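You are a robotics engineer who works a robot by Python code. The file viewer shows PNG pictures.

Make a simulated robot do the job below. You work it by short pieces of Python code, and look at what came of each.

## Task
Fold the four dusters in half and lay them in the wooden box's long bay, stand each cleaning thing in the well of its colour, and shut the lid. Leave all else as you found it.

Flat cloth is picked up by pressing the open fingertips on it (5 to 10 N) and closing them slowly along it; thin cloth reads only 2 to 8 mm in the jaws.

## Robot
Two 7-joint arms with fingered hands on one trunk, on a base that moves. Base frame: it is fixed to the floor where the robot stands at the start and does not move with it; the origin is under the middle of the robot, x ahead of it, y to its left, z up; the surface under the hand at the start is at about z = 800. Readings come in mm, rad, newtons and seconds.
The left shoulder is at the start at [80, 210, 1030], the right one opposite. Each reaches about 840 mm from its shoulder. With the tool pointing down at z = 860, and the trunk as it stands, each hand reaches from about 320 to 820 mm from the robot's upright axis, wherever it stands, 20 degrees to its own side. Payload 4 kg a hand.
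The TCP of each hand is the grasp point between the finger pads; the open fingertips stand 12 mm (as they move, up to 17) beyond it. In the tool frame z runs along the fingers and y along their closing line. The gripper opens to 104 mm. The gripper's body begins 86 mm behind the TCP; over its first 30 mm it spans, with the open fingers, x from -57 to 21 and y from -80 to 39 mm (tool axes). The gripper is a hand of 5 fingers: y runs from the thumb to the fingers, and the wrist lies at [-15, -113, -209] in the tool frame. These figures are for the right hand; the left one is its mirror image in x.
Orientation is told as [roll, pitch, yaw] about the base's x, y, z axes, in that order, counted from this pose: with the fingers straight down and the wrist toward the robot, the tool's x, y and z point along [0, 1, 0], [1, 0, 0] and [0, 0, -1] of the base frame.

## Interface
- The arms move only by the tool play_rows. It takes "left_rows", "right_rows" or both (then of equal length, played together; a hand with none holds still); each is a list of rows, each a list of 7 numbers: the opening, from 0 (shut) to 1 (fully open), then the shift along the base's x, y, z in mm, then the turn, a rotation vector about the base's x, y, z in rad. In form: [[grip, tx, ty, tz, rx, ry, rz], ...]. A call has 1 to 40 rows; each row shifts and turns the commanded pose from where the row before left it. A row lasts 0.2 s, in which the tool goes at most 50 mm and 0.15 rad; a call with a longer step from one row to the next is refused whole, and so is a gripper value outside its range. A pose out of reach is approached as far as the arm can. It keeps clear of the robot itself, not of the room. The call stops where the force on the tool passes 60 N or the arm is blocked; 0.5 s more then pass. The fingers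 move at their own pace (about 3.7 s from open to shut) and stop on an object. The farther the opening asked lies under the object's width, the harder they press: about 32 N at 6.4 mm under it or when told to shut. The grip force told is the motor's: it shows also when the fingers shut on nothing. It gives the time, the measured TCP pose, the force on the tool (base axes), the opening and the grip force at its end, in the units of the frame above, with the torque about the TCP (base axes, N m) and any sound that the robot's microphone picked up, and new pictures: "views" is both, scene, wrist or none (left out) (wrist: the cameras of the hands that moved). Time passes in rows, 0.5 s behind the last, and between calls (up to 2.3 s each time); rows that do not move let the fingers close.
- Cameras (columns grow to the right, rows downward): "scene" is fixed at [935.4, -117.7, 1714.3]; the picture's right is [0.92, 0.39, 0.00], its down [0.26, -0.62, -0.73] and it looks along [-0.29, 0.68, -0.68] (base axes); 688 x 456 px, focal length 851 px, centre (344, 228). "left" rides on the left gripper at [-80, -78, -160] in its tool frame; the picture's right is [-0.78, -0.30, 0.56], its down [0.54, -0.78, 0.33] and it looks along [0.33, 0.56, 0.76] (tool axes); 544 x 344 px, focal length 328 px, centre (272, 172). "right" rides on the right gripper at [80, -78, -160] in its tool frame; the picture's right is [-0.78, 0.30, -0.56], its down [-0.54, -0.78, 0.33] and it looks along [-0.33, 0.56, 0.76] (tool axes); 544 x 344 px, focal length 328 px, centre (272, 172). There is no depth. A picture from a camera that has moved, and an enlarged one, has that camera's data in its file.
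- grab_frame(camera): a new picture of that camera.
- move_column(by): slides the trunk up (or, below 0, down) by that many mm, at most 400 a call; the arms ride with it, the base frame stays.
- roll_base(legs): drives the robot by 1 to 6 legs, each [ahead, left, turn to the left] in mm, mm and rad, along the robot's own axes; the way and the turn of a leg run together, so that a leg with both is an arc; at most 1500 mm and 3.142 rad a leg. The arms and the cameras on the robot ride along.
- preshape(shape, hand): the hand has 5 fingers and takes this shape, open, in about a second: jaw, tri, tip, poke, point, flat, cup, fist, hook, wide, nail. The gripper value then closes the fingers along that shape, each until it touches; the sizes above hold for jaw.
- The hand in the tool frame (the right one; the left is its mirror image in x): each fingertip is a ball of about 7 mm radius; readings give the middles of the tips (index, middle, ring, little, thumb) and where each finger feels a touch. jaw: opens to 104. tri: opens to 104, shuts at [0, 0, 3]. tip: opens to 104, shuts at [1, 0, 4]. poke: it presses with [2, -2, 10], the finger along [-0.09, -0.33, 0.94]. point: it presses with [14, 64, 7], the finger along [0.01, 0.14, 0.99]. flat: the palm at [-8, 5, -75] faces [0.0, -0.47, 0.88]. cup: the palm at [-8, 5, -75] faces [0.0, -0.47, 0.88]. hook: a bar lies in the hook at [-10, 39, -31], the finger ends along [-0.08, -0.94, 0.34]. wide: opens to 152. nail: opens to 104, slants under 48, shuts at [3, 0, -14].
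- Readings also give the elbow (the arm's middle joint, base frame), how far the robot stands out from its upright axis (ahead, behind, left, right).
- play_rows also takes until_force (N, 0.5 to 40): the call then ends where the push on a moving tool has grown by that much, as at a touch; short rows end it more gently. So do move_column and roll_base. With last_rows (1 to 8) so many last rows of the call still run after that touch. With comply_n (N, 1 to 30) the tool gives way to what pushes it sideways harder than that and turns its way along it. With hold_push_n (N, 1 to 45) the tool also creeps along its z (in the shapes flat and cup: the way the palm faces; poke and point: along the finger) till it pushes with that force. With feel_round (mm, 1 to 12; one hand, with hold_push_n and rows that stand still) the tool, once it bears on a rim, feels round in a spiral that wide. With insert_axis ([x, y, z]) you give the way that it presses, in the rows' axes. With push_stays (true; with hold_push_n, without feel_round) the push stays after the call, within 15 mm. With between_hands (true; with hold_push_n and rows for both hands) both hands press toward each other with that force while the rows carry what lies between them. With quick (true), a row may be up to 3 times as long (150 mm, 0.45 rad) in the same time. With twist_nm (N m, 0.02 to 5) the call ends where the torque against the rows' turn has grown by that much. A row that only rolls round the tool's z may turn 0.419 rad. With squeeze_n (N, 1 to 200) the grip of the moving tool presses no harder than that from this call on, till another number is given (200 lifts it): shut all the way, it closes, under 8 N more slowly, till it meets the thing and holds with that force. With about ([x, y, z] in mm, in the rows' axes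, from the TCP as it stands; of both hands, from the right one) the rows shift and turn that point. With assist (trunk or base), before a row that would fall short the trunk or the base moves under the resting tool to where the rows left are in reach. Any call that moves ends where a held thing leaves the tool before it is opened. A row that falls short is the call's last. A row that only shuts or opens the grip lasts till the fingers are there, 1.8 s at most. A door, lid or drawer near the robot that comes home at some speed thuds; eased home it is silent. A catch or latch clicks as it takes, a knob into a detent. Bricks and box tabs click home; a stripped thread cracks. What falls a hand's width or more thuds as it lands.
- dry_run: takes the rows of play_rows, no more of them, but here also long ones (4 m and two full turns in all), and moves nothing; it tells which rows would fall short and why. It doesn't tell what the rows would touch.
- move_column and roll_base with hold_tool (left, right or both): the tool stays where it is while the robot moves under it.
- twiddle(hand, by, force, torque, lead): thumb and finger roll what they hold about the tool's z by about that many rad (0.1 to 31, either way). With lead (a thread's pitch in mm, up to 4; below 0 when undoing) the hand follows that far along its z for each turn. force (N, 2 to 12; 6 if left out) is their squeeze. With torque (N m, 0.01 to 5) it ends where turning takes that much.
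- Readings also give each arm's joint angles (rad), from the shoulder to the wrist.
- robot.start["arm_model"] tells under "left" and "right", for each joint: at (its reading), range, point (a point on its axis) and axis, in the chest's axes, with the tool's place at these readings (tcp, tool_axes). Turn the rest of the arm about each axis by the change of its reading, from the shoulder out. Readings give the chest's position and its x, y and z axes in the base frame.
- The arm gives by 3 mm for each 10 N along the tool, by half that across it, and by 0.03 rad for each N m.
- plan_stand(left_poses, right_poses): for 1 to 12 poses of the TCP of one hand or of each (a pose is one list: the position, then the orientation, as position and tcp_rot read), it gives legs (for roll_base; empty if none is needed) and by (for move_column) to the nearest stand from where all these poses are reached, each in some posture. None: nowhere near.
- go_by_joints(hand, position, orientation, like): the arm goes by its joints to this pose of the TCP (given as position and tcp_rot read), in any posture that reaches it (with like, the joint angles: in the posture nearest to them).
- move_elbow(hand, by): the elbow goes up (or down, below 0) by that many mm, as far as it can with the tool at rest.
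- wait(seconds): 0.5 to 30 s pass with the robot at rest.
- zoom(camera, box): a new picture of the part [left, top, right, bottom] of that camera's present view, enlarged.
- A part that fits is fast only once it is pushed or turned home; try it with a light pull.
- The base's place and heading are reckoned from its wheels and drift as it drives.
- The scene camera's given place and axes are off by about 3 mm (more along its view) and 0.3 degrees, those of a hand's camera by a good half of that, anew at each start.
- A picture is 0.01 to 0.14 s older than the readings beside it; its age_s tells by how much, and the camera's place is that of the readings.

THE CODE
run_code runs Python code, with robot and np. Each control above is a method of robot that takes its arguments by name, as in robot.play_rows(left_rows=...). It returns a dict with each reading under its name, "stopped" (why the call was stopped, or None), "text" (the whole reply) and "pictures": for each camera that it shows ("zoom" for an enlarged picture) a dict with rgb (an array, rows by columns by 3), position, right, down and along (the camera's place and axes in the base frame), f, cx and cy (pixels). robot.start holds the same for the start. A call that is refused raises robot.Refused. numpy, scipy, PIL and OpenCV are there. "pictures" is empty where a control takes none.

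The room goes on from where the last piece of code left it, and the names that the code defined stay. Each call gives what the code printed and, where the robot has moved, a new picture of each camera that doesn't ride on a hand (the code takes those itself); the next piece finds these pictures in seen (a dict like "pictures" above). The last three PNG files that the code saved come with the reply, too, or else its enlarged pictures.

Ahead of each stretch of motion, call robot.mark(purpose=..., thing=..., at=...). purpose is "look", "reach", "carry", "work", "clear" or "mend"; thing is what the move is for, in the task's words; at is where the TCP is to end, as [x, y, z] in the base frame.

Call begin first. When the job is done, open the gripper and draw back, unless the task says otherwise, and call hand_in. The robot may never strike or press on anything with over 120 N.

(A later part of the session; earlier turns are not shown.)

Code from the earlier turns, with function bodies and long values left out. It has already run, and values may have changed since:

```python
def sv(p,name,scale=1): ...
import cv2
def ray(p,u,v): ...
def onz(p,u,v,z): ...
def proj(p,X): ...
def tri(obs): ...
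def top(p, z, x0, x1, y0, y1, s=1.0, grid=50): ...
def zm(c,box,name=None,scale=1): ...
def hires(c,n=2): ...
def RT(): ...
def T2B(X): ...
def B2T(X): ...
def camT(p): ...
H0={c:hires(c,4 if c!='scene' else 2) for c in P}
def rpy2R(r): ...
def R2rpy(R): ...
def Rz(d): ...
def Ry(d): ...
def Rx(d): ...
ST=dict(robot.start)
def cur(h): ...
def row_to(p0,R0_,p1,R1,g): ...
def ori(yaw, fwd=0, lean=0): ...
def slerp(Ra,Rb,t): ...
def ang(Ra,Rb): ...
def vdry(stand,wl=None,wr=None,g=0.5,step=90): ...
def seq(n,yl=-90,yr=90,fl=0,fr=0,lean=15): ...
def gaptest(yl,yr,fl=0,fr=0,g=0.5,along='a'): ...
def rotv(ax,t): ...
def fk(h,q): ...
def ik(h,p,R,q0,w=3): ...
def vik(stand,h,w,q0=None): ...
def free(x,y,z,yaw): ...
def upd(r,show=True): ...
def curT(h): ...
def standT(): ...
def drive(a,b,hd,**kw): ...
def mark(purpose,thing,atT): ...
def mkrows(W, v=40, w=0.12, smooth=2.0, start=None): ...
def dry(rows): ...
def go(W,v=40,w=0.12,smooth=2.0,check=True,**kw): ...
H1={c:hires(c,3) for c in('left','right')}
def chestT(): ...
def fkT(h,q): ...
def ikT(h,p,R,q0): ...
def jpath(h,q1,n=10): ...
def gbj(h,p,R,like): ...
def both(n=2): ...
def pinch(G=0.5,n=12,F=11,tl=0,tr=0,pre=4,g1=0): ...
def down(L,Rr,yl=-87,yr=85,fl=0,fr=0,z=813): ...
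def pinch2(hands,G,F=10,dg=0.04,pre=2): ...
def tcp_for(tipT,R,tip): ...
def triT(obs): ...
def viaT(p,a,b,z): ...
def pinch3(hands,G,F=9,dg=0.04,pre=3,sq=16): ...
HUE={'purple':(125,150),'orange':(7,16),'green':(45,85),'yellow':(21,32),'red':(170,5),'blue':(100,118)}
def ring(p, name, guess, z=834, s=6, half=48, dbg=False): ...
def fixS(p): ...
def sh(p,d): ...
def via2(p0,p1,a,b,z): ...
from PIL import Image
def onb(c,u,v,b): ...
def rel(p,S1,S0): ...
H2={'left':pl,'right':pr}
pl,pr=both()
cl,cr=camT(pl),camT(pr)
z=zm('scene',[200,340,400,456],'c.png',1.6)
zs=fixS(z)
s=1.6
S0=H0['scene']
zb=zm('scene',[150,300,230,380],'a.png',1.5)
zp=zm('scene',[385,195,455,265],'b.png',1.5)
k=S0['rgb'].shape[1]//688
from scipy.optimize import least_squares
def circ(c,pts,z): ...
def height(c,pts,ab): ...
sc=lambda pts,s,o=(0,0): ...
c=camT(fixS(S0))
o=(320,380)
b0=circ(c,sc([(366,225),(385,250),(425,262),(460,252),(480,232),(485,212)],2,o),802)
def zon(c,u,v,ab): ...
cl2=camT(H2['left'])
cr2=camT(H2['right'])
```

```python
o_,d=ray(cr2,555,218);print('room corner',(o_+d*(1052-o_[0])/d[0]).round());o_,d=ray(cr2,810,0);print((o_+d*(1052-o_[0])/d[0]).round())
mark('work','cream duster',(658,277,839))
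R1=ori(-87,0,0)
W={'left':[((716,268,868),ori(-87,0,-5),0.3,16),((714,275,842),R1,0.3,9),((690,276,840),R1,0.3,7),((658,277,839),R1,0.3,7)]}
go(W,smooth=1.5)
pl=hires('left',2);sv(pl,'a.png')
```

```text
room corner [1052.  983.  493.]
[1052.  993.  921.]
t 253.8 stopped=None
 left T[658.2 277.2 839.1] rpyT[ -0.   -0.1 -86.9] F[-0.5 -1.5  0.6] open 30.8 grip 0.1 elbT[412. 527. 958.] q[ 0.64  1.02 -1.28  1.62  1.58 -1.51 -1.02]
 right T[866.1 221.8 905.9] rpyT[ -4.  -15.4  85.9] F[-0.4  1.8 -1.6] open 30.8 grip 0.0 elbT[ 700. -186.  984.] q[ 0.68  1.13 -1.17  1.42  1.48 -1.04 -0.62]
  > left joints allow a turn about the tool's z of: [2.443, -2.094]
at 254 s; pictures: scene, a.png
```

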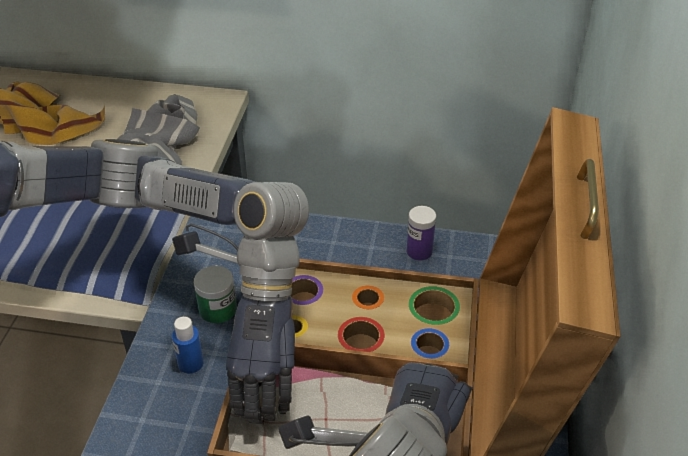

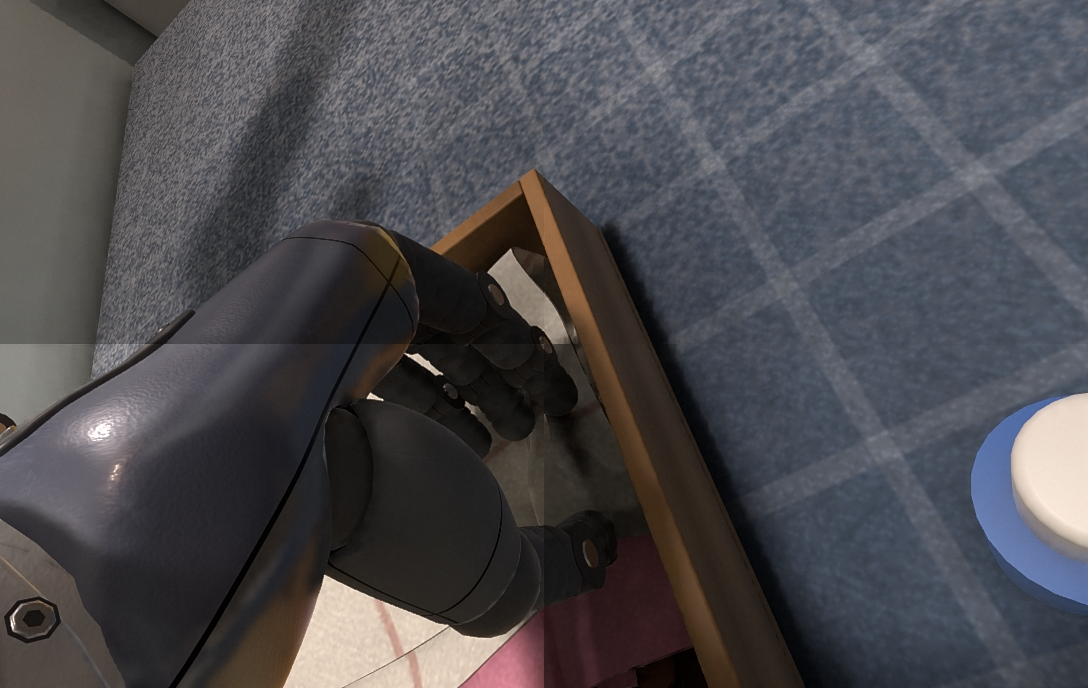

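```python
mark('clear','cream duster',(680,360,970))
W={'left':[((660,277,870),R1,0.3,12),((668,300,930),ori(-75,0,0),0.55,30),((680,360,975),ori(-50,0,0),0.7,30)]}
go(W,smooth=2)
mark('reach','red bottle',(600,572,845))
r=upd(robot.preshape(shape='tri',hand='left'));print(ST['left_fingertips'])
pl=hires('left',2);sv(pl,'a.png')
ps=hires('scene',2);sv(ps,'b.png')
```

```text
t 256.3 stopped=None
 left T[680.2 360.5 975. ] rpyT[ -0.3   0.2 -49.7] F[-0.8  0.3 -0.3] open 73.7 grip 0.1 elbT[ 389.  572. 1027.] q[ 0.8   1.29 -1.05  1.72  1.61 -1.52 -0.4 ]
 right T[865.9 222.1 905.8] rpyT[ -4.  -15.4  85.9] F[-0.6  1.9 -1.6] open 30.8 grip 0.0 elbT[ 700. -186.  984.] q[ 0.68  1.13 -1.17  1.42  1.48 -1.04 -0.62]
  > left joints allow a turn about the tool's z of: [2.094, -2.618]
t 257.2 stopped=None
 left T[679.9 360.2 974.7] rpyT[ -0.3   0.2 -49.8] F[-0.8  0.2 -0.4] open 97.0 grip 0.0 elbT[ 389.  572. 1027.] q[ 0.8   1.29 -1.05  1.72  1.61 -1.52 -0.4 ]
 right T[865.8 222.1 905.9] rpyT[ -4.  -15.4  85.9] F[-0.5  2.  -1.6] open 30.8 grip 0.1 elbT[ 700. -186.  984.] q[ 0.68  1.13 -1.17  1.42  1.48 -1.04 -0.62]
[[-9.1, 54.1, 3.5], [9.2, 60.1, 4.3], [25.3, -7.2, -50.9], [36.7, -9.1, -55.6], [-0.5, -58.8, 1.6]]
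at 258 s; pictures: scene, a.png, b.png
```

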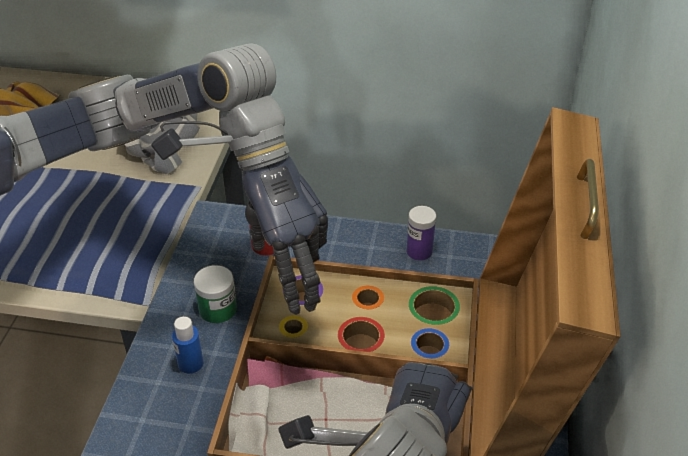

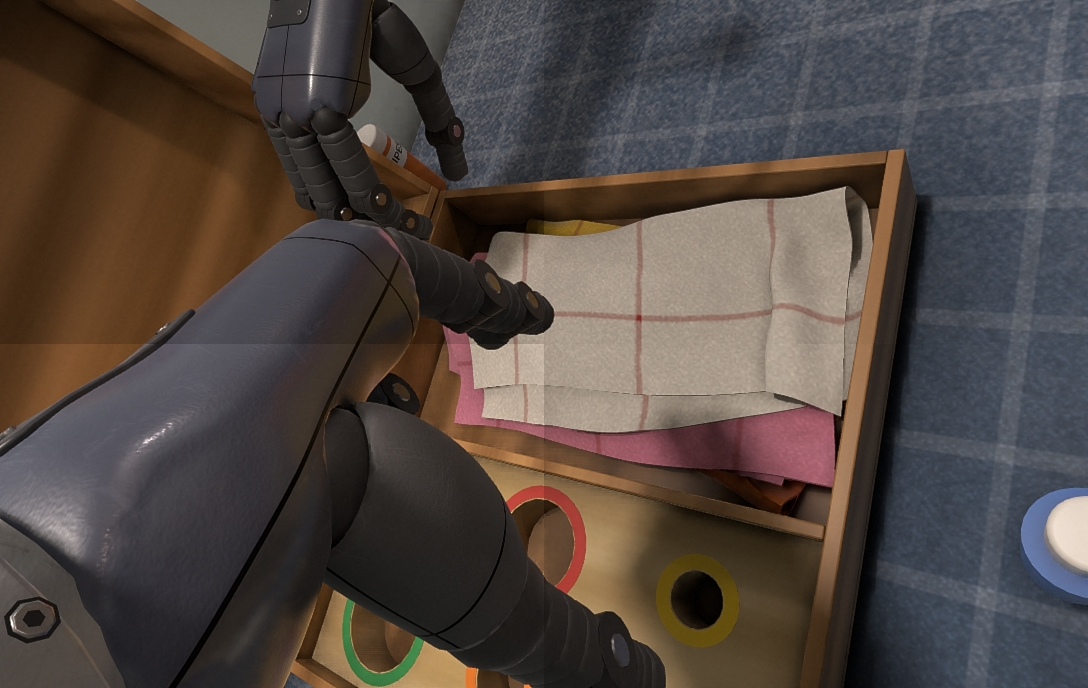

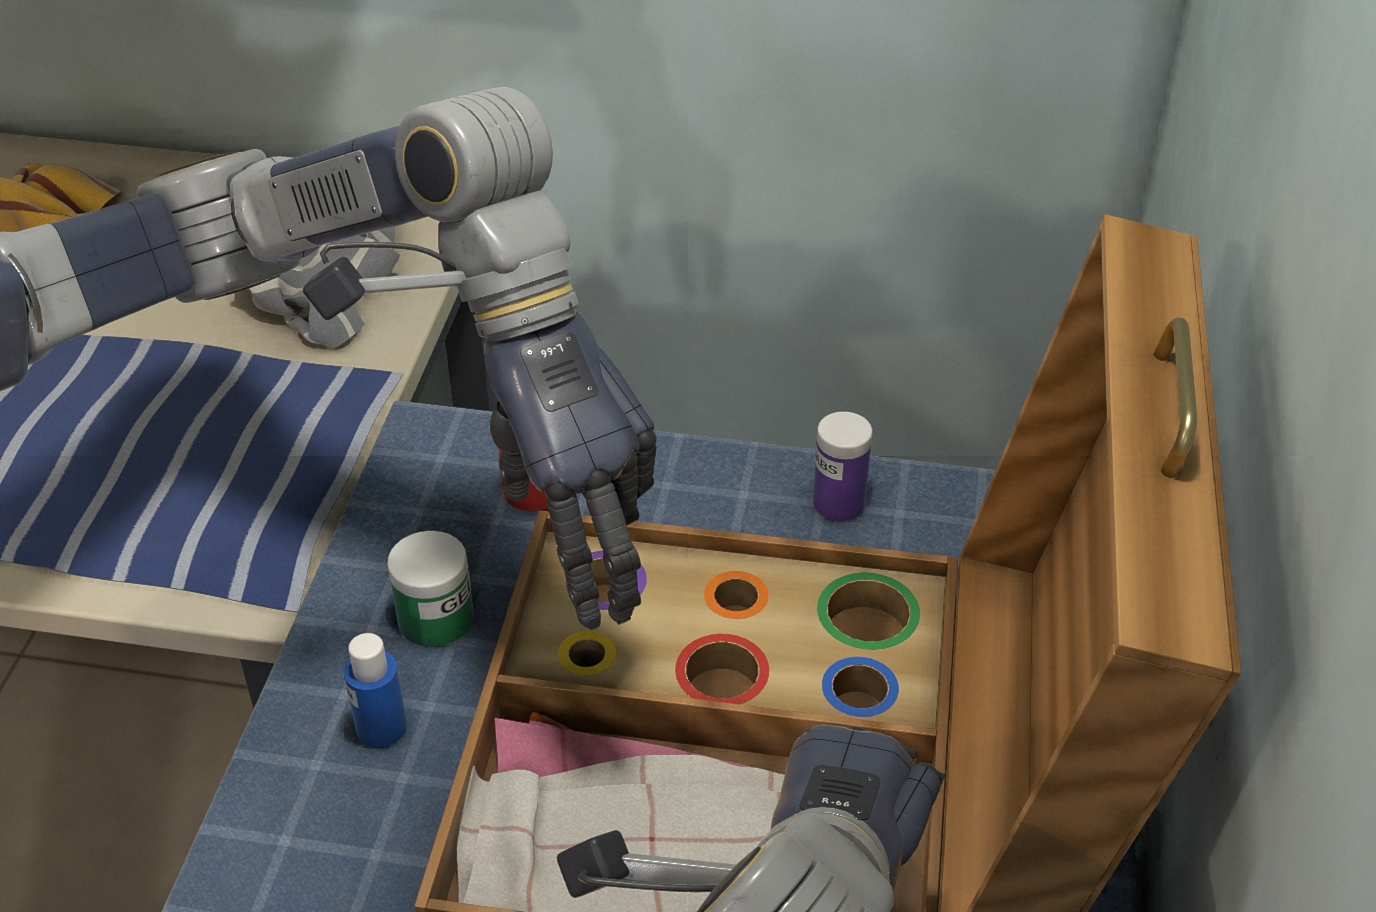

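```python
mark('reach','red bottle',(599.5,573,843))
Rr=ori(5,0,0)
W={'left':[((625,520,965),ori(-10,0,0),0.68,35),((599.5,573,935),Rr,0.68,25),((599.5,573,905),Rr,0.68,20)]}
go(W,smooth=2.5)
pl=hires('left',2);sv(pl,'a.png');print(ST['left_fingertips'])
print(HUE)
```

```text
t 262.1 stopped=None
 left T[599.2 573.  905.3] rpyT[0.4 0.2 4.8] F[-1.4 -0.7  0.9] open 71.9 grip 0.0 elbT[224. 549. 966.] q[ 1.4   1.06 -1.15  1.84  1.17 -1.42 -0.08]
 right T[865.7 222.4 905.9] rpyT[ -4.  -15.4  85.9] F[ 0.4  2.3 -1.4] open 30.8 grip 0.0 elbT[ 700. -186.  984.] q[ 0.68  1.13 -1.17  1.42  1.48 -1.04 -0.62]
  > left joints allow a turn about the tool's z of: [2.967, -2.793]
[[-7.9, 43.5, 3.9], [9.3, 42.3, 3.4], [25.0, -7.9, -55.2], [36.8, -7.5, -60.1], [-0.5, -43.7, 2.9]]
{'purple': (125, 150), 'orange': (7, 16), 'green': (45, 85), 'yellow': (21, 32), 'red': (170, 5), 'blue': (100, 118)}
at 262 s; pictures: scene, a.png
```

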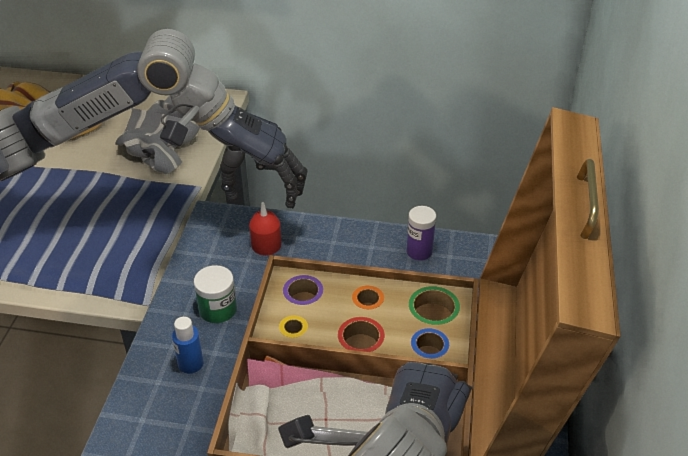

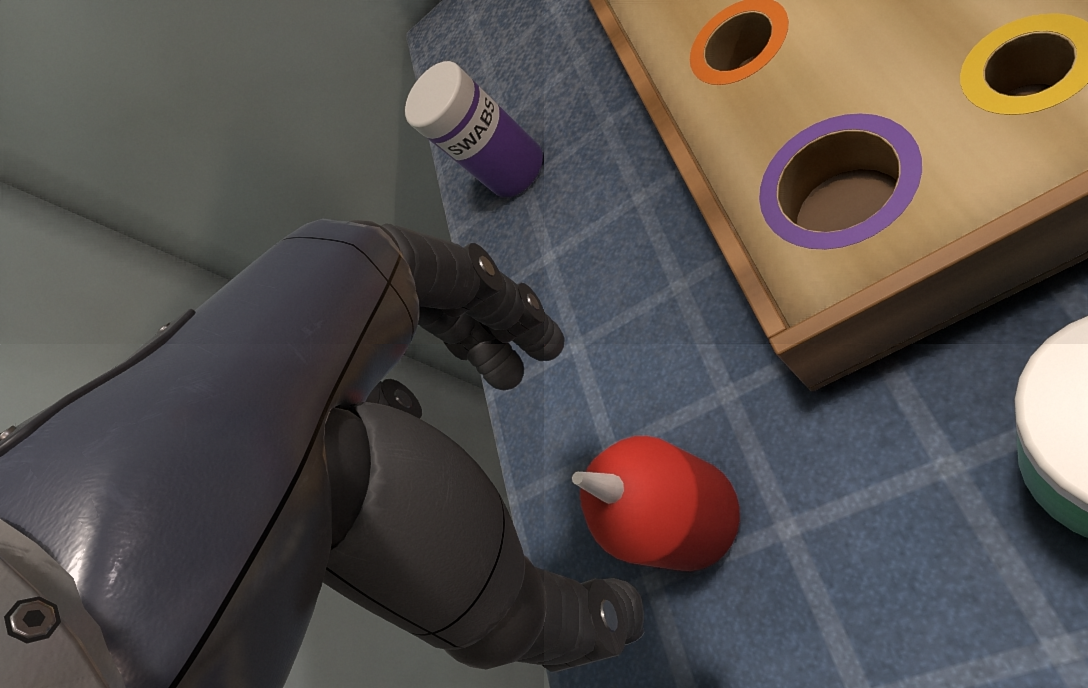

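```python
cl=camT(pl)
print(circ(cl,[(715,466),(735,490),(741,515),(733,545),(712,566),(690,571)],802).round(1))
print(circ(cl,[(660,438),(688,460),(698,495),(692,530),(672,558),(648,567)],845.3).round(1))
print(onz(cl,577,479,888).round(1),triT([(pl,577,479),(fixS(S0),320+411/2,380+51/2)]))
for n,g in [('purple',(682,463)),('orange',(775,465)),('yellow',(683,395))]: print(n,ring(cl,n,g))
def cpts(ab,r,z,n=72):
    t=np.linspace(0,2*np.pi,n,endpoint=False);return np.c_[ab[0]+r*np.cos(t),ab[1]+r*np.sin(t),np.full(n,z)]
def ovl(p,circles,name,box=None,s=2):
    c=camT(p);im=np.ascontiguousarray(p['rgb']).astype(np.uint8)
    uv=[proj(c,cpts(*x)) for x in circles]
    if box is None:
        al=np.vstack(uv);box=[*(al.min(0)-40),*(al.max(0)+40)]
    x0,y0,x1,y1=[int(v) for v in box];x0=max(x0,0);y0=max(y0,0)
    im=cv2.resize(im[y0:y1,x0:x1],None,fx=s,fy=s,interpolation=cv2.INTER_CUBIC)
    for q in uv:
        for u,v in q: cv2.circle(im,(int(round((u-x0)*s-.5)),int(round((v-y0)*s-.5))),1,(0,255,0),-1)
    Image.fromarray(im).save(name);return x0,y0,s
ab=circ(cl,[(715,466),(735,490),(741,515),(733,545),(712,566),(690,571)],802)
print(ovl(pl,[(ab,22.6,802),(ab,22.6,845.3),(ab,2,888)],'a.png',s=4))
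Image.fromarray(top(cl,800,880,1070,480,660,4,25)).save('b.png')
```

```text
[600.3 576.5  22.8]
[600.3 578.   24. ]
[600.2 577.1 888. ] (array([602.9, 580.6, 882.3]), array([0.6, 0.6]))
purple [684.49 464.51  28.26   1.  ]
orange [777.08 466.19  22.44   0.97]
yellow [685.71 396.1   19.39   0.84]
(532, 396, 4)
at 262 s; pictures: a.png, b.png
```

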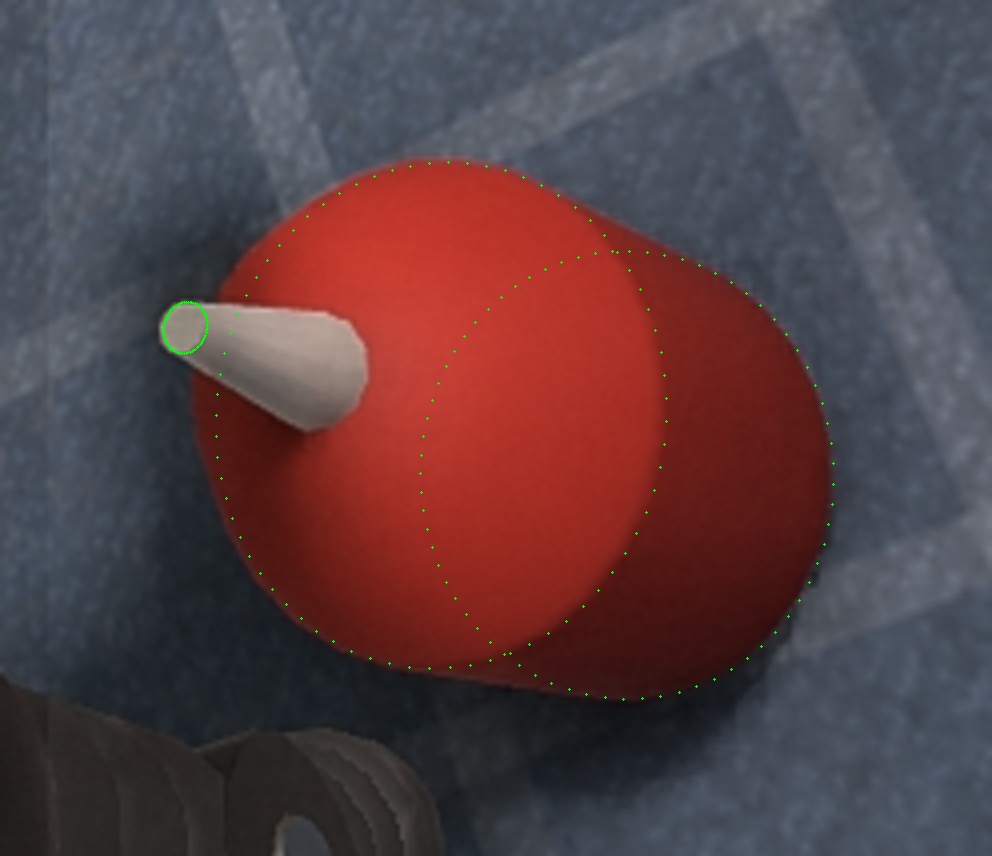

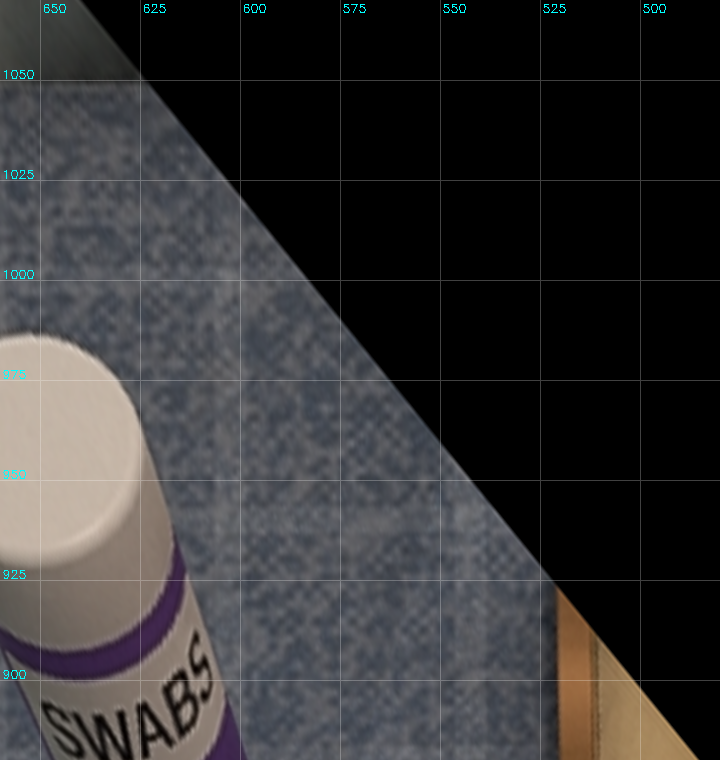

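```python
mark('reach','red bottle',(600.3,576.4,843))
W={'left':[((600.3,576.4,875),Rr,0.6,15),((600.3,576.4,843),Rr,0.58,10)]}
rows=mkrows(W,smooth=1.5);rows['left_rows']+=[[0,0,0,0,0,0,0]]*2
upd(robot.play_rows(**rows,squeeze_n=8));print(ST['left_fingertips'],ST.get('left_touch'))
pl=hires('left',2)
print(ovl(pl,[(ab,22.6,802),(ab,22.6,845.3),(ab,2,888)],'a.png',s=3))
```

```text
t 265.6 stopped=None
 left T[600.2 575.5 843.9] rpyT[-0.1 -0.3  4.8] F[-1.4 -0.3  1.5] open 36.7 grip 6.8 elbT[214. 522. 931.] q[ 1.47  0.92 -1.26  1.8   1.07 -1.31 -0.18]
 right T[865.7 222.4 906. ] rpyT[ -4.  -15.4  85.9] F[ 0.5  1.4 -1.3] open 30.8 grip 0.1 elbT[ 701. -186.  984.] q[ 0.68  1.13 -1.17  1.42  1.48 -1.04 -0.62]
  > left_mean force: [-1.26, -0.55, 1.48]
  > left_touch: [[-7.5, 18.1, 3.6], [6.8, 19.0, 4.3], -, -, [0.0, -22.0, 2.4]]
  > right_mean force: [0.21, 1.33, -1.29]
  > left joints allow a turn about the tool's z of: [2.967, -1.396]
[[-8.7, 24.1, 4.2], [8.0, 24.2, 4.1], [24.9, -8.2, -61.0], [35.7, -7.7, -66.7], [0.5, -27.4, 3.5]] [[-7.5, 18.1, 3.6], [6.8, 19.0, 4.3], None, None, [0.0, -22.0, 2.4]]
(409, 352, 3)
at 266 s; pictures: scene, a.png
```

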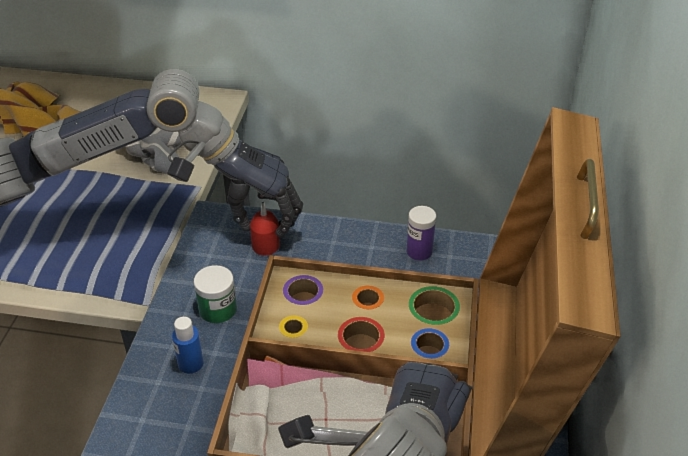

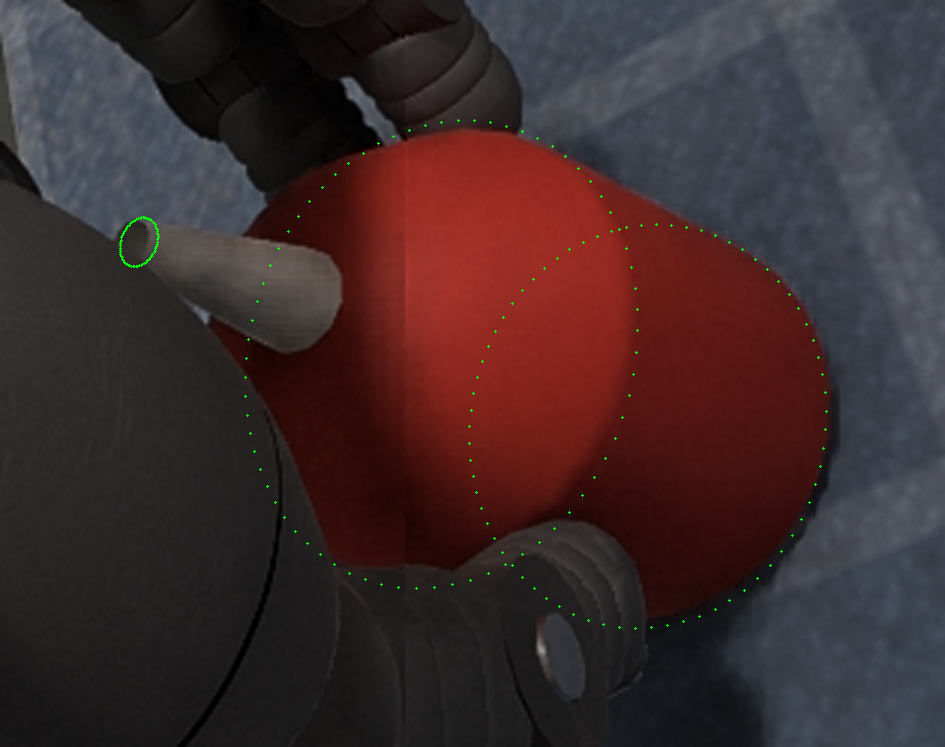

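```python
mark('carry','red bottle',(778.2,397.2,850))
W={'left':[((600.3,576,870),Rr,0,14),((615,560,925),Rr,0,25),((765,410,925),Rr,0,35),((778.2,397.2,910),Rr,0,18),((778.2,397.2,890),Rr,0,10)]}
go(W,smooth=2.5)
pl=hires('left',2);cl=camT(pl);p,R=curT('left');print(ST['left_fingertips'])
o=(p[0]+.1,p[1]+1.0);zb_=p[2]-41.9
print(ovl(pl,[(o,22.3,zb_),(o,2,zb_+86),((778.3,398),31,834),((778.3,398),24.4,834)],'a.png',s=3))
for n,g in [('blue',(870,400)),('green',(869,468)),('yellow',(685,396))]: print(n,ring(cl,n,g))
z=zm('scene',[325,255,405,360],'b.png',1.5)
```

```text
t 269.3 stopped=None
 left T[779.4 396.4 889.4] rpyT[-0.1 -0.1  5.3] F[ 0.  -0.4  0.5] open 34.8 grip 8.2 elbT[420. 546. 994.] q[ 0.65  1.17 -1.24  1.64  0.83 -1.35  0.55]
 right T[865.9 222.  905.9] rpyT[ -4.  -15.4  85.9] F[ 0.4  0.5 -0.3] open 30.8 grip 0.1 elbT[ 701. -186.  984.] q[ 0.68  1.13 -1.17  1.42  1.48 -1.04 -0.62]
  > left_touch: [[-6.4, 17.4, 4.4], [6.7, 18.6, 4.0], -, -, [0.3, -20.2, 3.2]]
  > left joints allow a turn about the tool's z of: [2.269, -2.618]
[[-9.2, 22.7, 3.8], [8.1, 23.1, 3.9], [25.5, -3.9, -66.7], [37.3, -6.0, -70.1], [0.0, -26.0, 2.9]]
(409, 375, 3)
blue [8.6955e+02 4.0042e+02 2.5330e+01 5.2000e-01]
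green [8.6842e+02 4.6876e+02 2.9320e+01 4.4000e-01]
yellow None
at 269 s; pictures: scene, a.png, b.png
```

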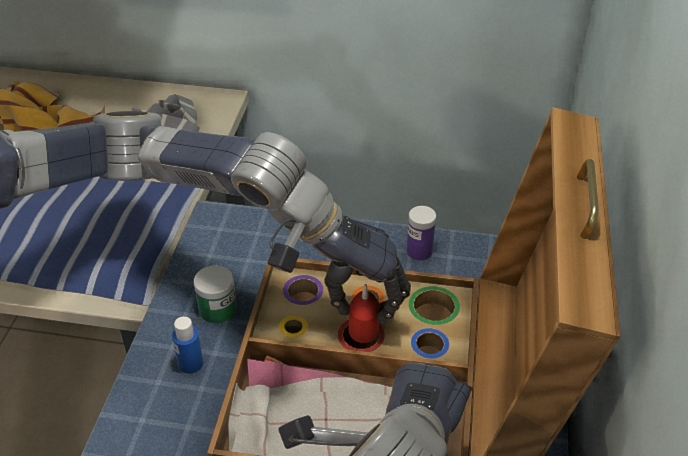

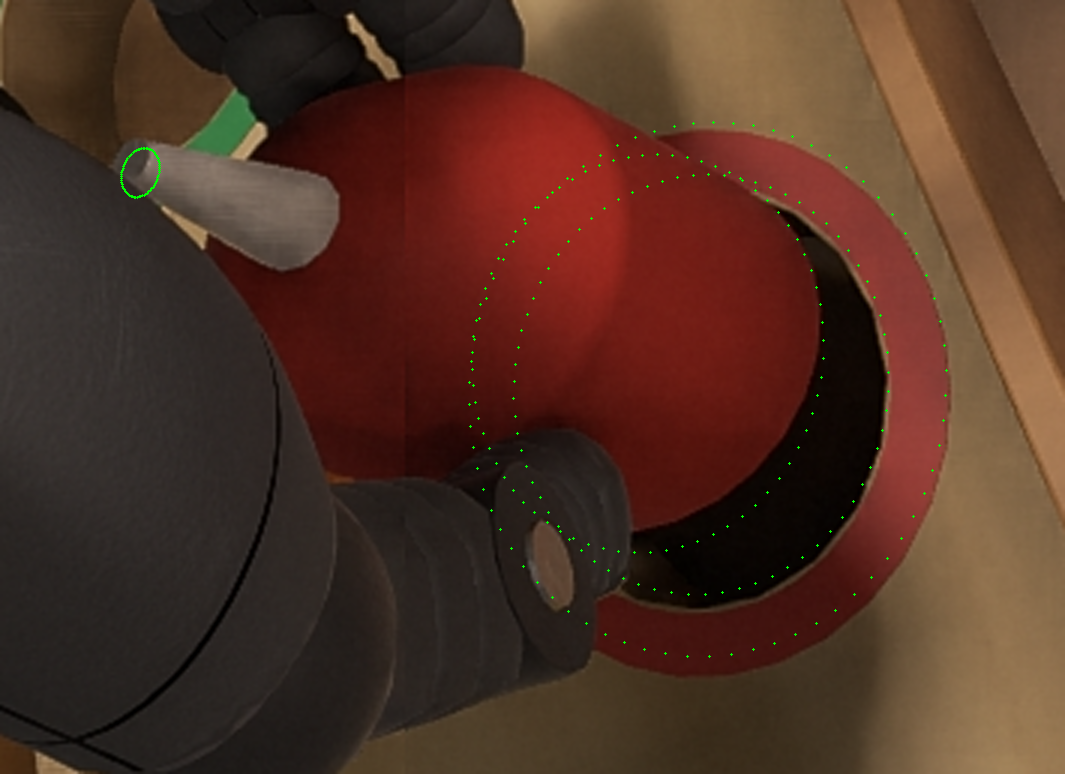

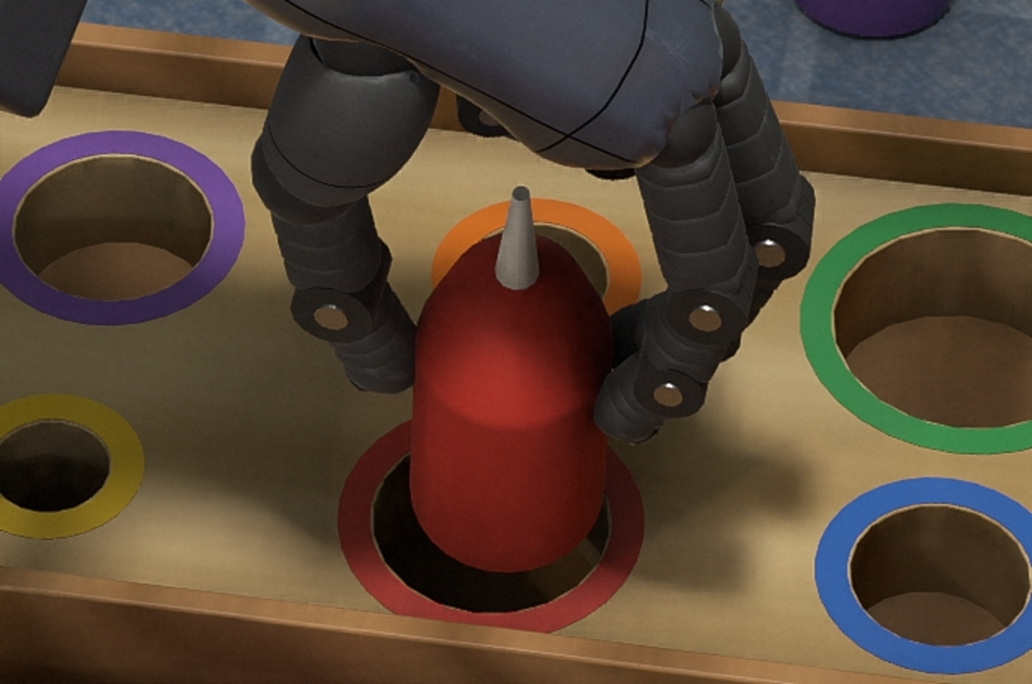

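```python
o3=(409,375)
rg=circ(cl,sc([(720,128),(850,180),(920,275),(949,395),(930,510),(860,610),(780,662),(690,676),(600,652)],3,o3),834)
bs=circ(cl,sc([(770,200),(810,260),(821,320),(805,400),(760,465),(700,510),(635,530)],3,o3),zb_)
print(rg.round(1),bs.round(1),(rg-bs)[:2].round(1))
def circr(c,pts,z,r):
    X=np.array([onz(c,u,v,z) for u,v in pts])[:,:2];x0=circ(c,pts,z)[:2]
    s_=least_squares(lambda x:np.linalg.norm(X-x,axis=1)-r,x0);return s_.x,np.abs(s_.fun).max().round(2)
print(circr(cl,sc([(770,200),(810,260),(821,320),(805,400),(760,465),(700,510),(635,530)],3,o3),zb_,22.3))
c=camT(fixS(z))
rg2=circ(c,sc([(337,520),(645,522),(420,622),(365,455),(360,578),(620,580),(615,448)],1.5),834)
bs2=circ(c,sc([(411,490),(605,495),(510,572),(440,547),(580,547)],1.5),zb_)
print(rg2.round(1),bs2.round(1),(rg2-bs2)[:2].round(1))
```

```text
[777.  398.8  31.6] [781.3 396.6  21.5] [-4.4  2.3]
(array([782.08644163, 397.33767182]), np.float64(0.76))
[780.6 400.7  31.2] [784.7 395.6  19.6] [-4.1  5.2]
at 269 s; pictures: none, as the robot has not moved
```

```python
mark('carry','red bottle',(775,398.7,850))
W={'left':[((775,398.7,884),Rr,0,4),((775.3,398.7,850),Rr,0,5)]}
go(W,smooth=1,until_force=6)
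print(ST['left_fingertips'])
z=zm('scene',[325,255,405,360],'b.png',1.2)
```

```text
t 271.3 stopped=stopped in row 8 (left hand): the force on the tool changed by as much as was asked; the commanded pose now lies on the row's line, as far along as the tool got
 left T[775.  396.  872.7] rpyT[ 0.  -0.3  4.6] F[-0.4 -1.4 -0.7] open 34.8 grip 7.7 elbT[412. 544. 983.] q[ 0.68  1.12 -1.27  1.66  0.79 -1.32  0.53]
 right T[865.9 222.3 905.8] rpyT[ -4.  -15.4  85.9] F[ 0.2  1.4 -1.1] open 30.8 grip 0.0 elbT[ 701. -186.  984.] q[ 0.68  1.13 -1.17  1.42  1.48 -1.04 -0.62]
  > left_touch: [[-6.5, 18.3, 3.0], [8.4, 18.3, 4.1], -, -, [-0.8, -19.4, 2.8]]
  > left joints allow a turn about the tool's z of: [2.269, -2.793]
  > stopped in row 8 (left hand): the force on the tool changed by as much as was asked; the commanded pose now lies on the row's line, as far along as the tool got
[[-9.2, 22.7, 3.8], [7.7, 22.4, 2.7], [25.5, -3.9, -66.7], [37.3, -6.0, -70.1], [-0.7, -25.0, 1.8]]
at 271 s; pictures: scene, b.png
```

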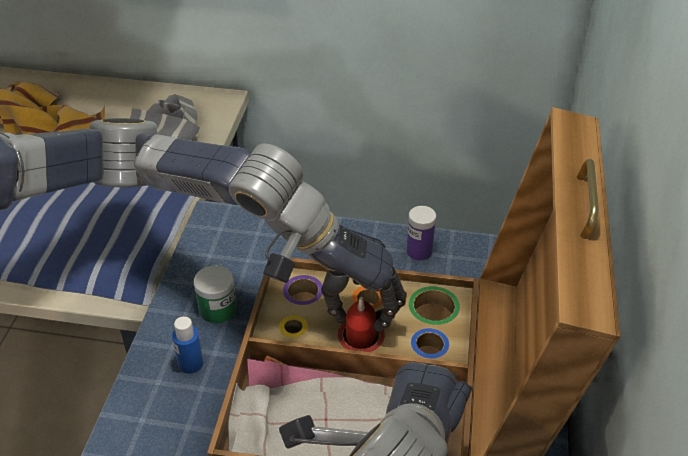

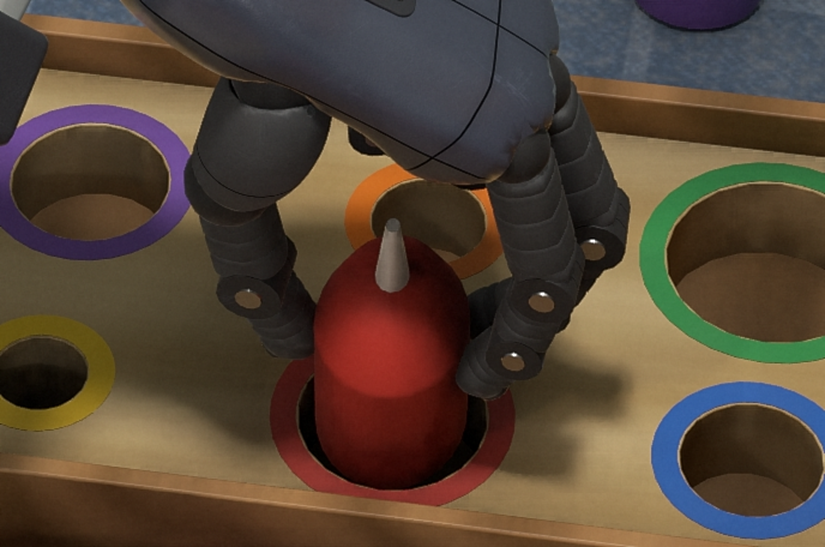

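```python
pl=hires('left',2);cl=camT(pl);p,R=curT('left')
print(ovl(pl,[((777,398.8),22.3,p[2]-41.9),((777,398.8),2,p[2]+44),((777,398.8),31.4,834)],'a.png',s=3))
```

```text
(403, 357, 3)
at 271 s; pictures: a.png
```

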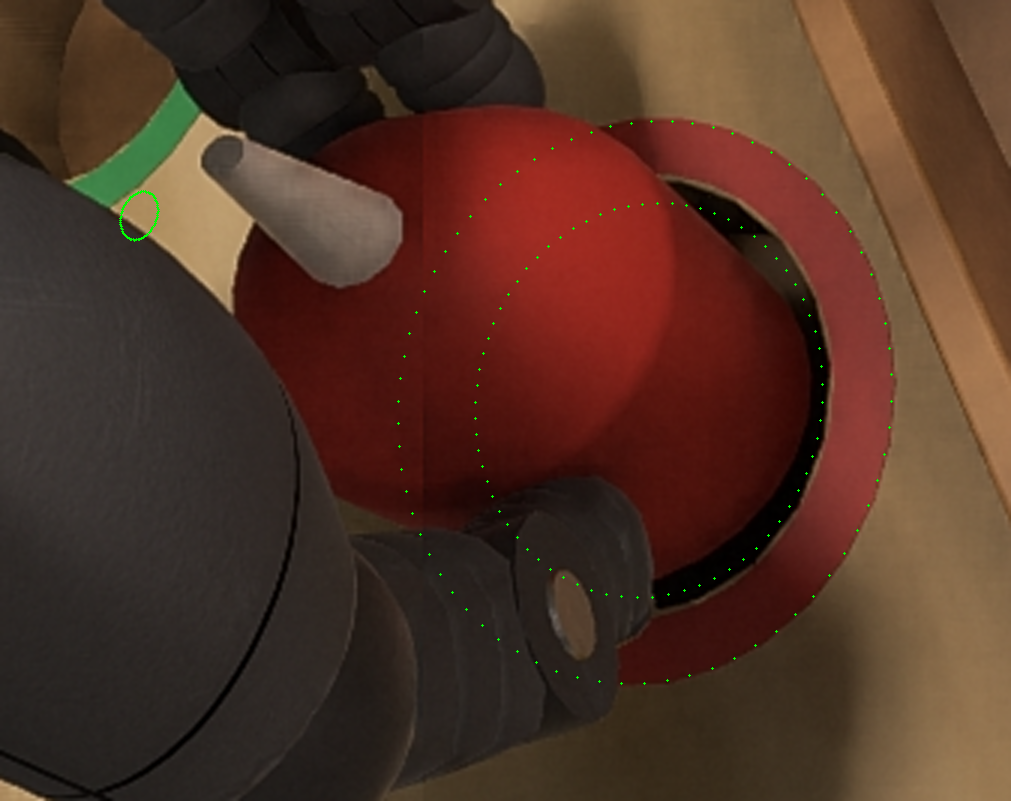

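```python
def fixS2(p,off=(-3.6,-1.9,0)):
    q=fixS(p);q['position']=q['position']+T2B(np.array(off,float))-T2B(np.zeros(3));return q
zs=fixS2(z)
tip,_=triT([(pl,403+222/3,357+155/3),(zs,393/1.2,224/1.2)]);print('tip',tip,_)
ft,_=triT([(pl,403+352/3,357+236/3),(zs,392/1.2,278/1.2)]);print('foot',ft,_)
from scipy.spatial import ConvexHull
def cyl3(base,ax,r,hs,n=90):
    ax=ax/np.linalg.norm(ax);e1=np.cross(ax,[0,1,0]);e1/=np.linalg.norm(e1);e2=np.cross(ax,e1)
    t=np.linspace(0,2*np.pi,n,endpoint=False)[:,None]
    return [base+ax*h+r*(np.cos(t)*e1+np.sin(t)*e2) for h in hs]
def hulld(c,P,pts):
    uv=proj(c,P);H=ConvexHull(uv);return (np.array(pts)@H.equations[:,:2].T+H.equations[:,2]).max(1)
silL=sc([(660,175),(740,255),(790,305),(812,380),(800,450),(760,510),(700,560),(660,578),(420,528),(500,104),(600,130)],3,(403,357))
silS=sc([(315,330),(314,420),(335,465),(390,488),(445,468),(466,425),(469,320)],1.2)
shL=sc([(672,240),(665,320),(630,395),(570,465)],3,(403,357));shS=sc([(335,378),(390,397),(440,382)],1.2)
cs=camT(zs)
def res(x):
    base=x[:3];ax=np.array([x[3],x[4],1]);ax=ax/np.linalg.norm(ax);C=cyl3(base,ax,x[5],[2,45.3]);P=np.vstack(C)
    k=cl['f']/200;k2=cs['f']/1100
    return np.r_[hulld(cl,P,silL)/k,hulld(cs,P,silS)/k2,hulld(cl,C[1],shL)/k,hulld(cs,C[1],shS)/k2,(proj(cl,base+88*ax)-[403+222/3,357+155/3])/k,(proj(cs,base+88*ax)-[393/1.2,224/1.2])/k2]
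s_=least_squares(res,[777,403,830,0,-.2,22.3]);print(s_.x.round(2),s_.fun.round(1))
print(curT('left')[0])
```

```text
tip [777.5 388.8 917.4] [0.4 0.4]
foot [777.3 391.7 895.1] [0.8 0.8]
[ 7.7647e+02  3.9888e+02  8.2946e+02  1.0000e-02 -1.2000e-01  2.0140e+01] [ 0.6 -0.4  0.1  0.1 -0.2 -0.9 -0.6  0.   1.9 -0.4  0.2 -0.9 -0.4 -0.3
  0.3 -0.2 -0.9 -1.   0.9  0.2 -0.6 -0.5  1.1  1.1  0.5  1.1  0.1  0.1
  0.2]
[775.02099186 396.0029699  872.7       ]
at 271 s; pictures: none, as the robot has not moved
```

```python
def res2(x):
    base=x[:3];ax=np.array([x[3],x[4],1]);ax=ax/np.linalg.norm(ax)
    e1=R[:,1]-ax*(R[:,1]@ax);e1/=np.linalg.norm(e1);e2=np.cross(ax,e1);t=np.linspace(0,2*np.pi,90,endpoint=False)[:,None]
    C=[base+ax*h+x[5]*np.cos(t)*e1+x[6]*np.sin(t)*e2 for h in (2,45.3)];P=np.vstack(C)
    k=cl['f']/200;k2=cs['f']/1100
    return np.r_[hulld(cl,P,silL)/k,hulld(cs,P,silS)/k2,hulld(cl,C[1],shL)/k,hulld(cs,C[1],shS)/k2,(proj(cl,base+88*ax)-[403+222/3,357+155/3])/k,(proj(cs,base+88*ax)-[393/1.2,224/1.2])/k2]
np.set_printoptions(suppress=True)
s_=least_squares(res2,[777,403,830,0,-.2,20,22.3]);print(s_.x.round(2),s_.fun.round(1))
zz=zm('left',[215,185,265,225],'a.png',1.5)
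```

```text
[776.11 400.92 829.75   0.02  -0.14  19.54  22.38] [ 0.2 -0.4 -0.1 -0.   0.1 -0.2 -0.1 -0.   0.   0.3 -0.2 -0.3  0.2  0.
 -0.   0.5 -0.  -0.5 -0.2 -0.3 -0.2  0.3  0.8  0.1  0.3  0.5  0.2  0.2
 -0.2]
at 271 s; pictures: a.png
```

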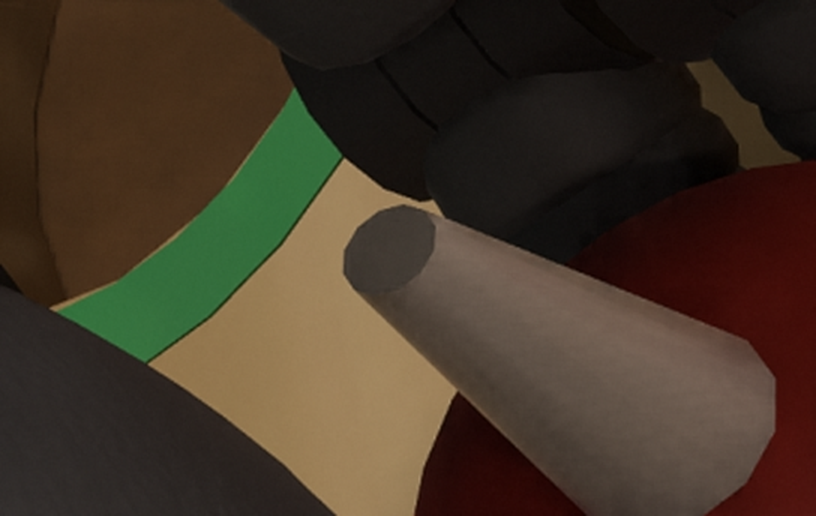

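```python
mark('carry','red bottle',(775.5,398.5,850))
W={'left':[((775,395,871),Rr,0,1.0),((775.2,395,865),Rr,0,3),((775.5,398,856),Rr,0,4),((775.5,398.5,850),Rr,0,4)]}
go(W,smooth=1,until_force=6,squeeze_n=3)
print(ST['left_fingertips'])
z=zm('scene',[325,255,405,360],'b.png',1.2)
```

```text
t 273.7 stopped=stopped in row 9 (left hand): the force on the tool changed by as much as was asked; the commanded pose now lies on the row's line, as far along as the tool got
 left T[775.5 398.1 856.3] rpyT[-0.1 -0.2  5.2] F[ 1.6 -1.3  0.3] open 33.9 grip 3.4 elbT[407. 540. 973.] q[ 0.69  1.08 -1.29  1.65  0.76 -1.29  0.53]
 right T[865.9 222.  906. ] rpyT[ -4.  -15.4  85.9] F[ 0.6  1.3 -0.1] open 30.8 grip 0.0 elbT[ 701. -186.  984.] q[ 0.68  1.13 -1.17  1.42  1.48 -1.04 -0.62]
  > left_touch: [[-9.8, 19.9, 3.5], [5.7, 17.0, 5.1], -, -, [-1.6, -22.2, 4.1]]
  > left joints allow a turn about the tool's z of: [2.443, -2.618]
  > stopped in row 9 (left hand): the force on the tool changed by as much as was asked; the commanded pose now lies on the row's line, as far along as the tool got
[[-8.5, 24.2, 3.0], [8.8, 22.8, 4.2], [25.0, -5.7, -61.0], [36.6, -7.0, -66.6], [-0.4, -27.3, 2.8]]
at 274 s; pictures: scene, b.png
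```

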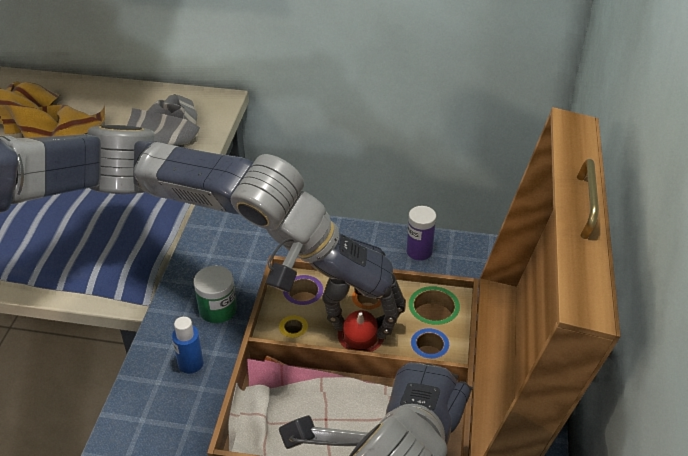

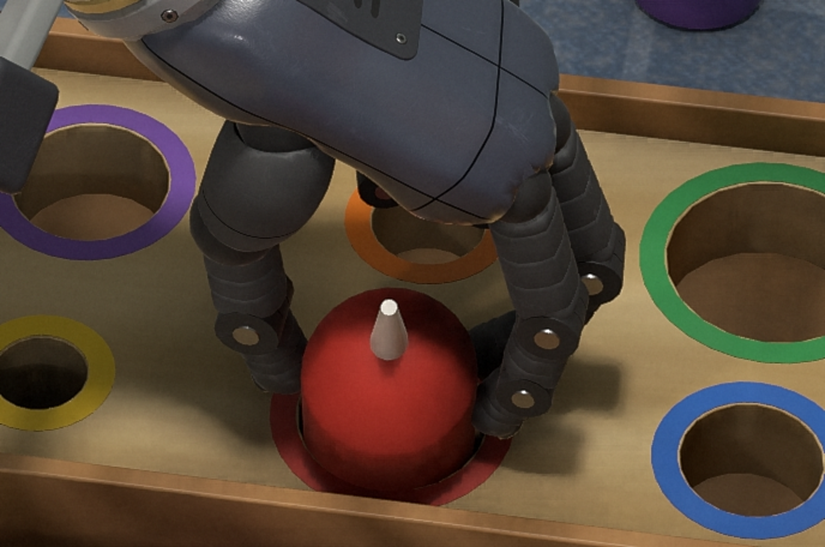

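```python
pl=hires('left',2);cl=camT(pl);p,R=curT('left')
print(ovl(pl,[((777,398.8),2,p[2]+44),((777,398.8),31.4,834)],'a.png',box=[380,290,780,620],s=2.5))
```

```text
(380, 290, 2.5)
at 274 s; pictures: a.png
```

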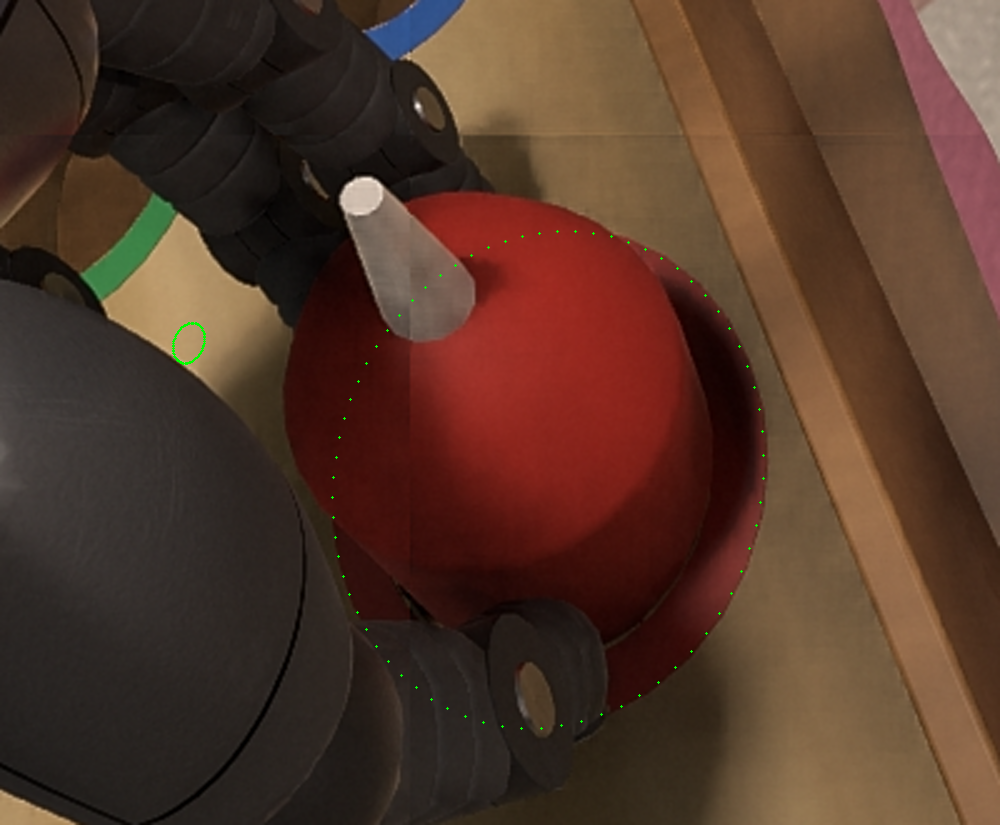

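```python
zs=fixS2(z);cs=camT(zs);o3=(380,290)
tL=sc([(362,196)],2.5,o3)[0];tS=(389/1.2,307/1.2)
silL=sc([(690,355),(711,430),(420,598),(335,520),(600,235),(660,280)],2.5,o3)
shL=sc([(680,390),(650,480),(590,535),(500,568),(430,570)],2.5,o3)
silS=sc([(301,390),(303,425),(476,395),(474,430)],1.2);shS=sc([(335,443),(390,462),(445,443)],1.2)
def res3(x):
    base=x[:3];ax=np.array([x[3],x[4],1]);ax=ax/np.linalg.norm(ax)
    C=cyl3(base,ax,22.3,(2,45.3));P=np.vstack(C);k=cl['f']/200;k2=cs['f']/1100
    return np.r_[hulld(cl,P,silL)/k,hulld(cs,P,silS)/k2,hulld(cl,C[1],shL)/k,hulld(cs,C[1],shS)/k2,(proj(cl,base+88*ax)-tL)/k,(proj(cs,base+88*ax)-tS)/k2,(proj(cl,base+65.8*ax)-sc([(426,295)],2.5,o3)[0])/k]
s_=least_squares(res3,[777,403,825,0,-.4]);print(s_.x.round(2),s_.fun.round(1))
print(triT([(pl,*tL),(zs,*tS)]))
x=s_.x;ax=np.array([x[3],x[4],1]);ax/=np.linalg.norm(ax);print('tilt',np.degrees(np.arccos(ax[2])).round(1))
C=cyl3(x[:3],ax,22.3,(0,))[0];print('high edge',C[C[:,2].argmax()].round(1),'low edge',C[C[:,2].argmin()].round(1))
T=[p+R@np.array(t) for t in ST['left_fingertips']]
for t in (T[0],T[1],T[4]): d=t-x[:3];print(t.round(1),'h',(d@ax).round(1),'r',np.linalg.norm(d-ax*(d@ax)).round(1))
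```

```text
[775.36 402.08 819.96   0.05  -0.33] [ 0.2 -0.6 -0.2  0.3 -1.   0.3  0.  -0.3 -0.6 -0.4 -0.2  0.2 -0.2 -0.6
 -0.1  0.8  1.2  0.6  0.4 -0.   0.8  0.1  0.8  0.5]
(array([779.1, 373.8, 904.2]), array([0.2, 0.2]))
tilt 18.7
high edge [771.9 422.9 827.1] low edge [778.9 381.3 812.8]
[800.4 391.9 853.4] h 36.2 r 23.3
[797.4 409.  852.2] h 29.4 r 26.6
[748.4 395.3 853.4] h 32.5 r 29.0
at 274 s; pictures: none, as the robot has not moved
```

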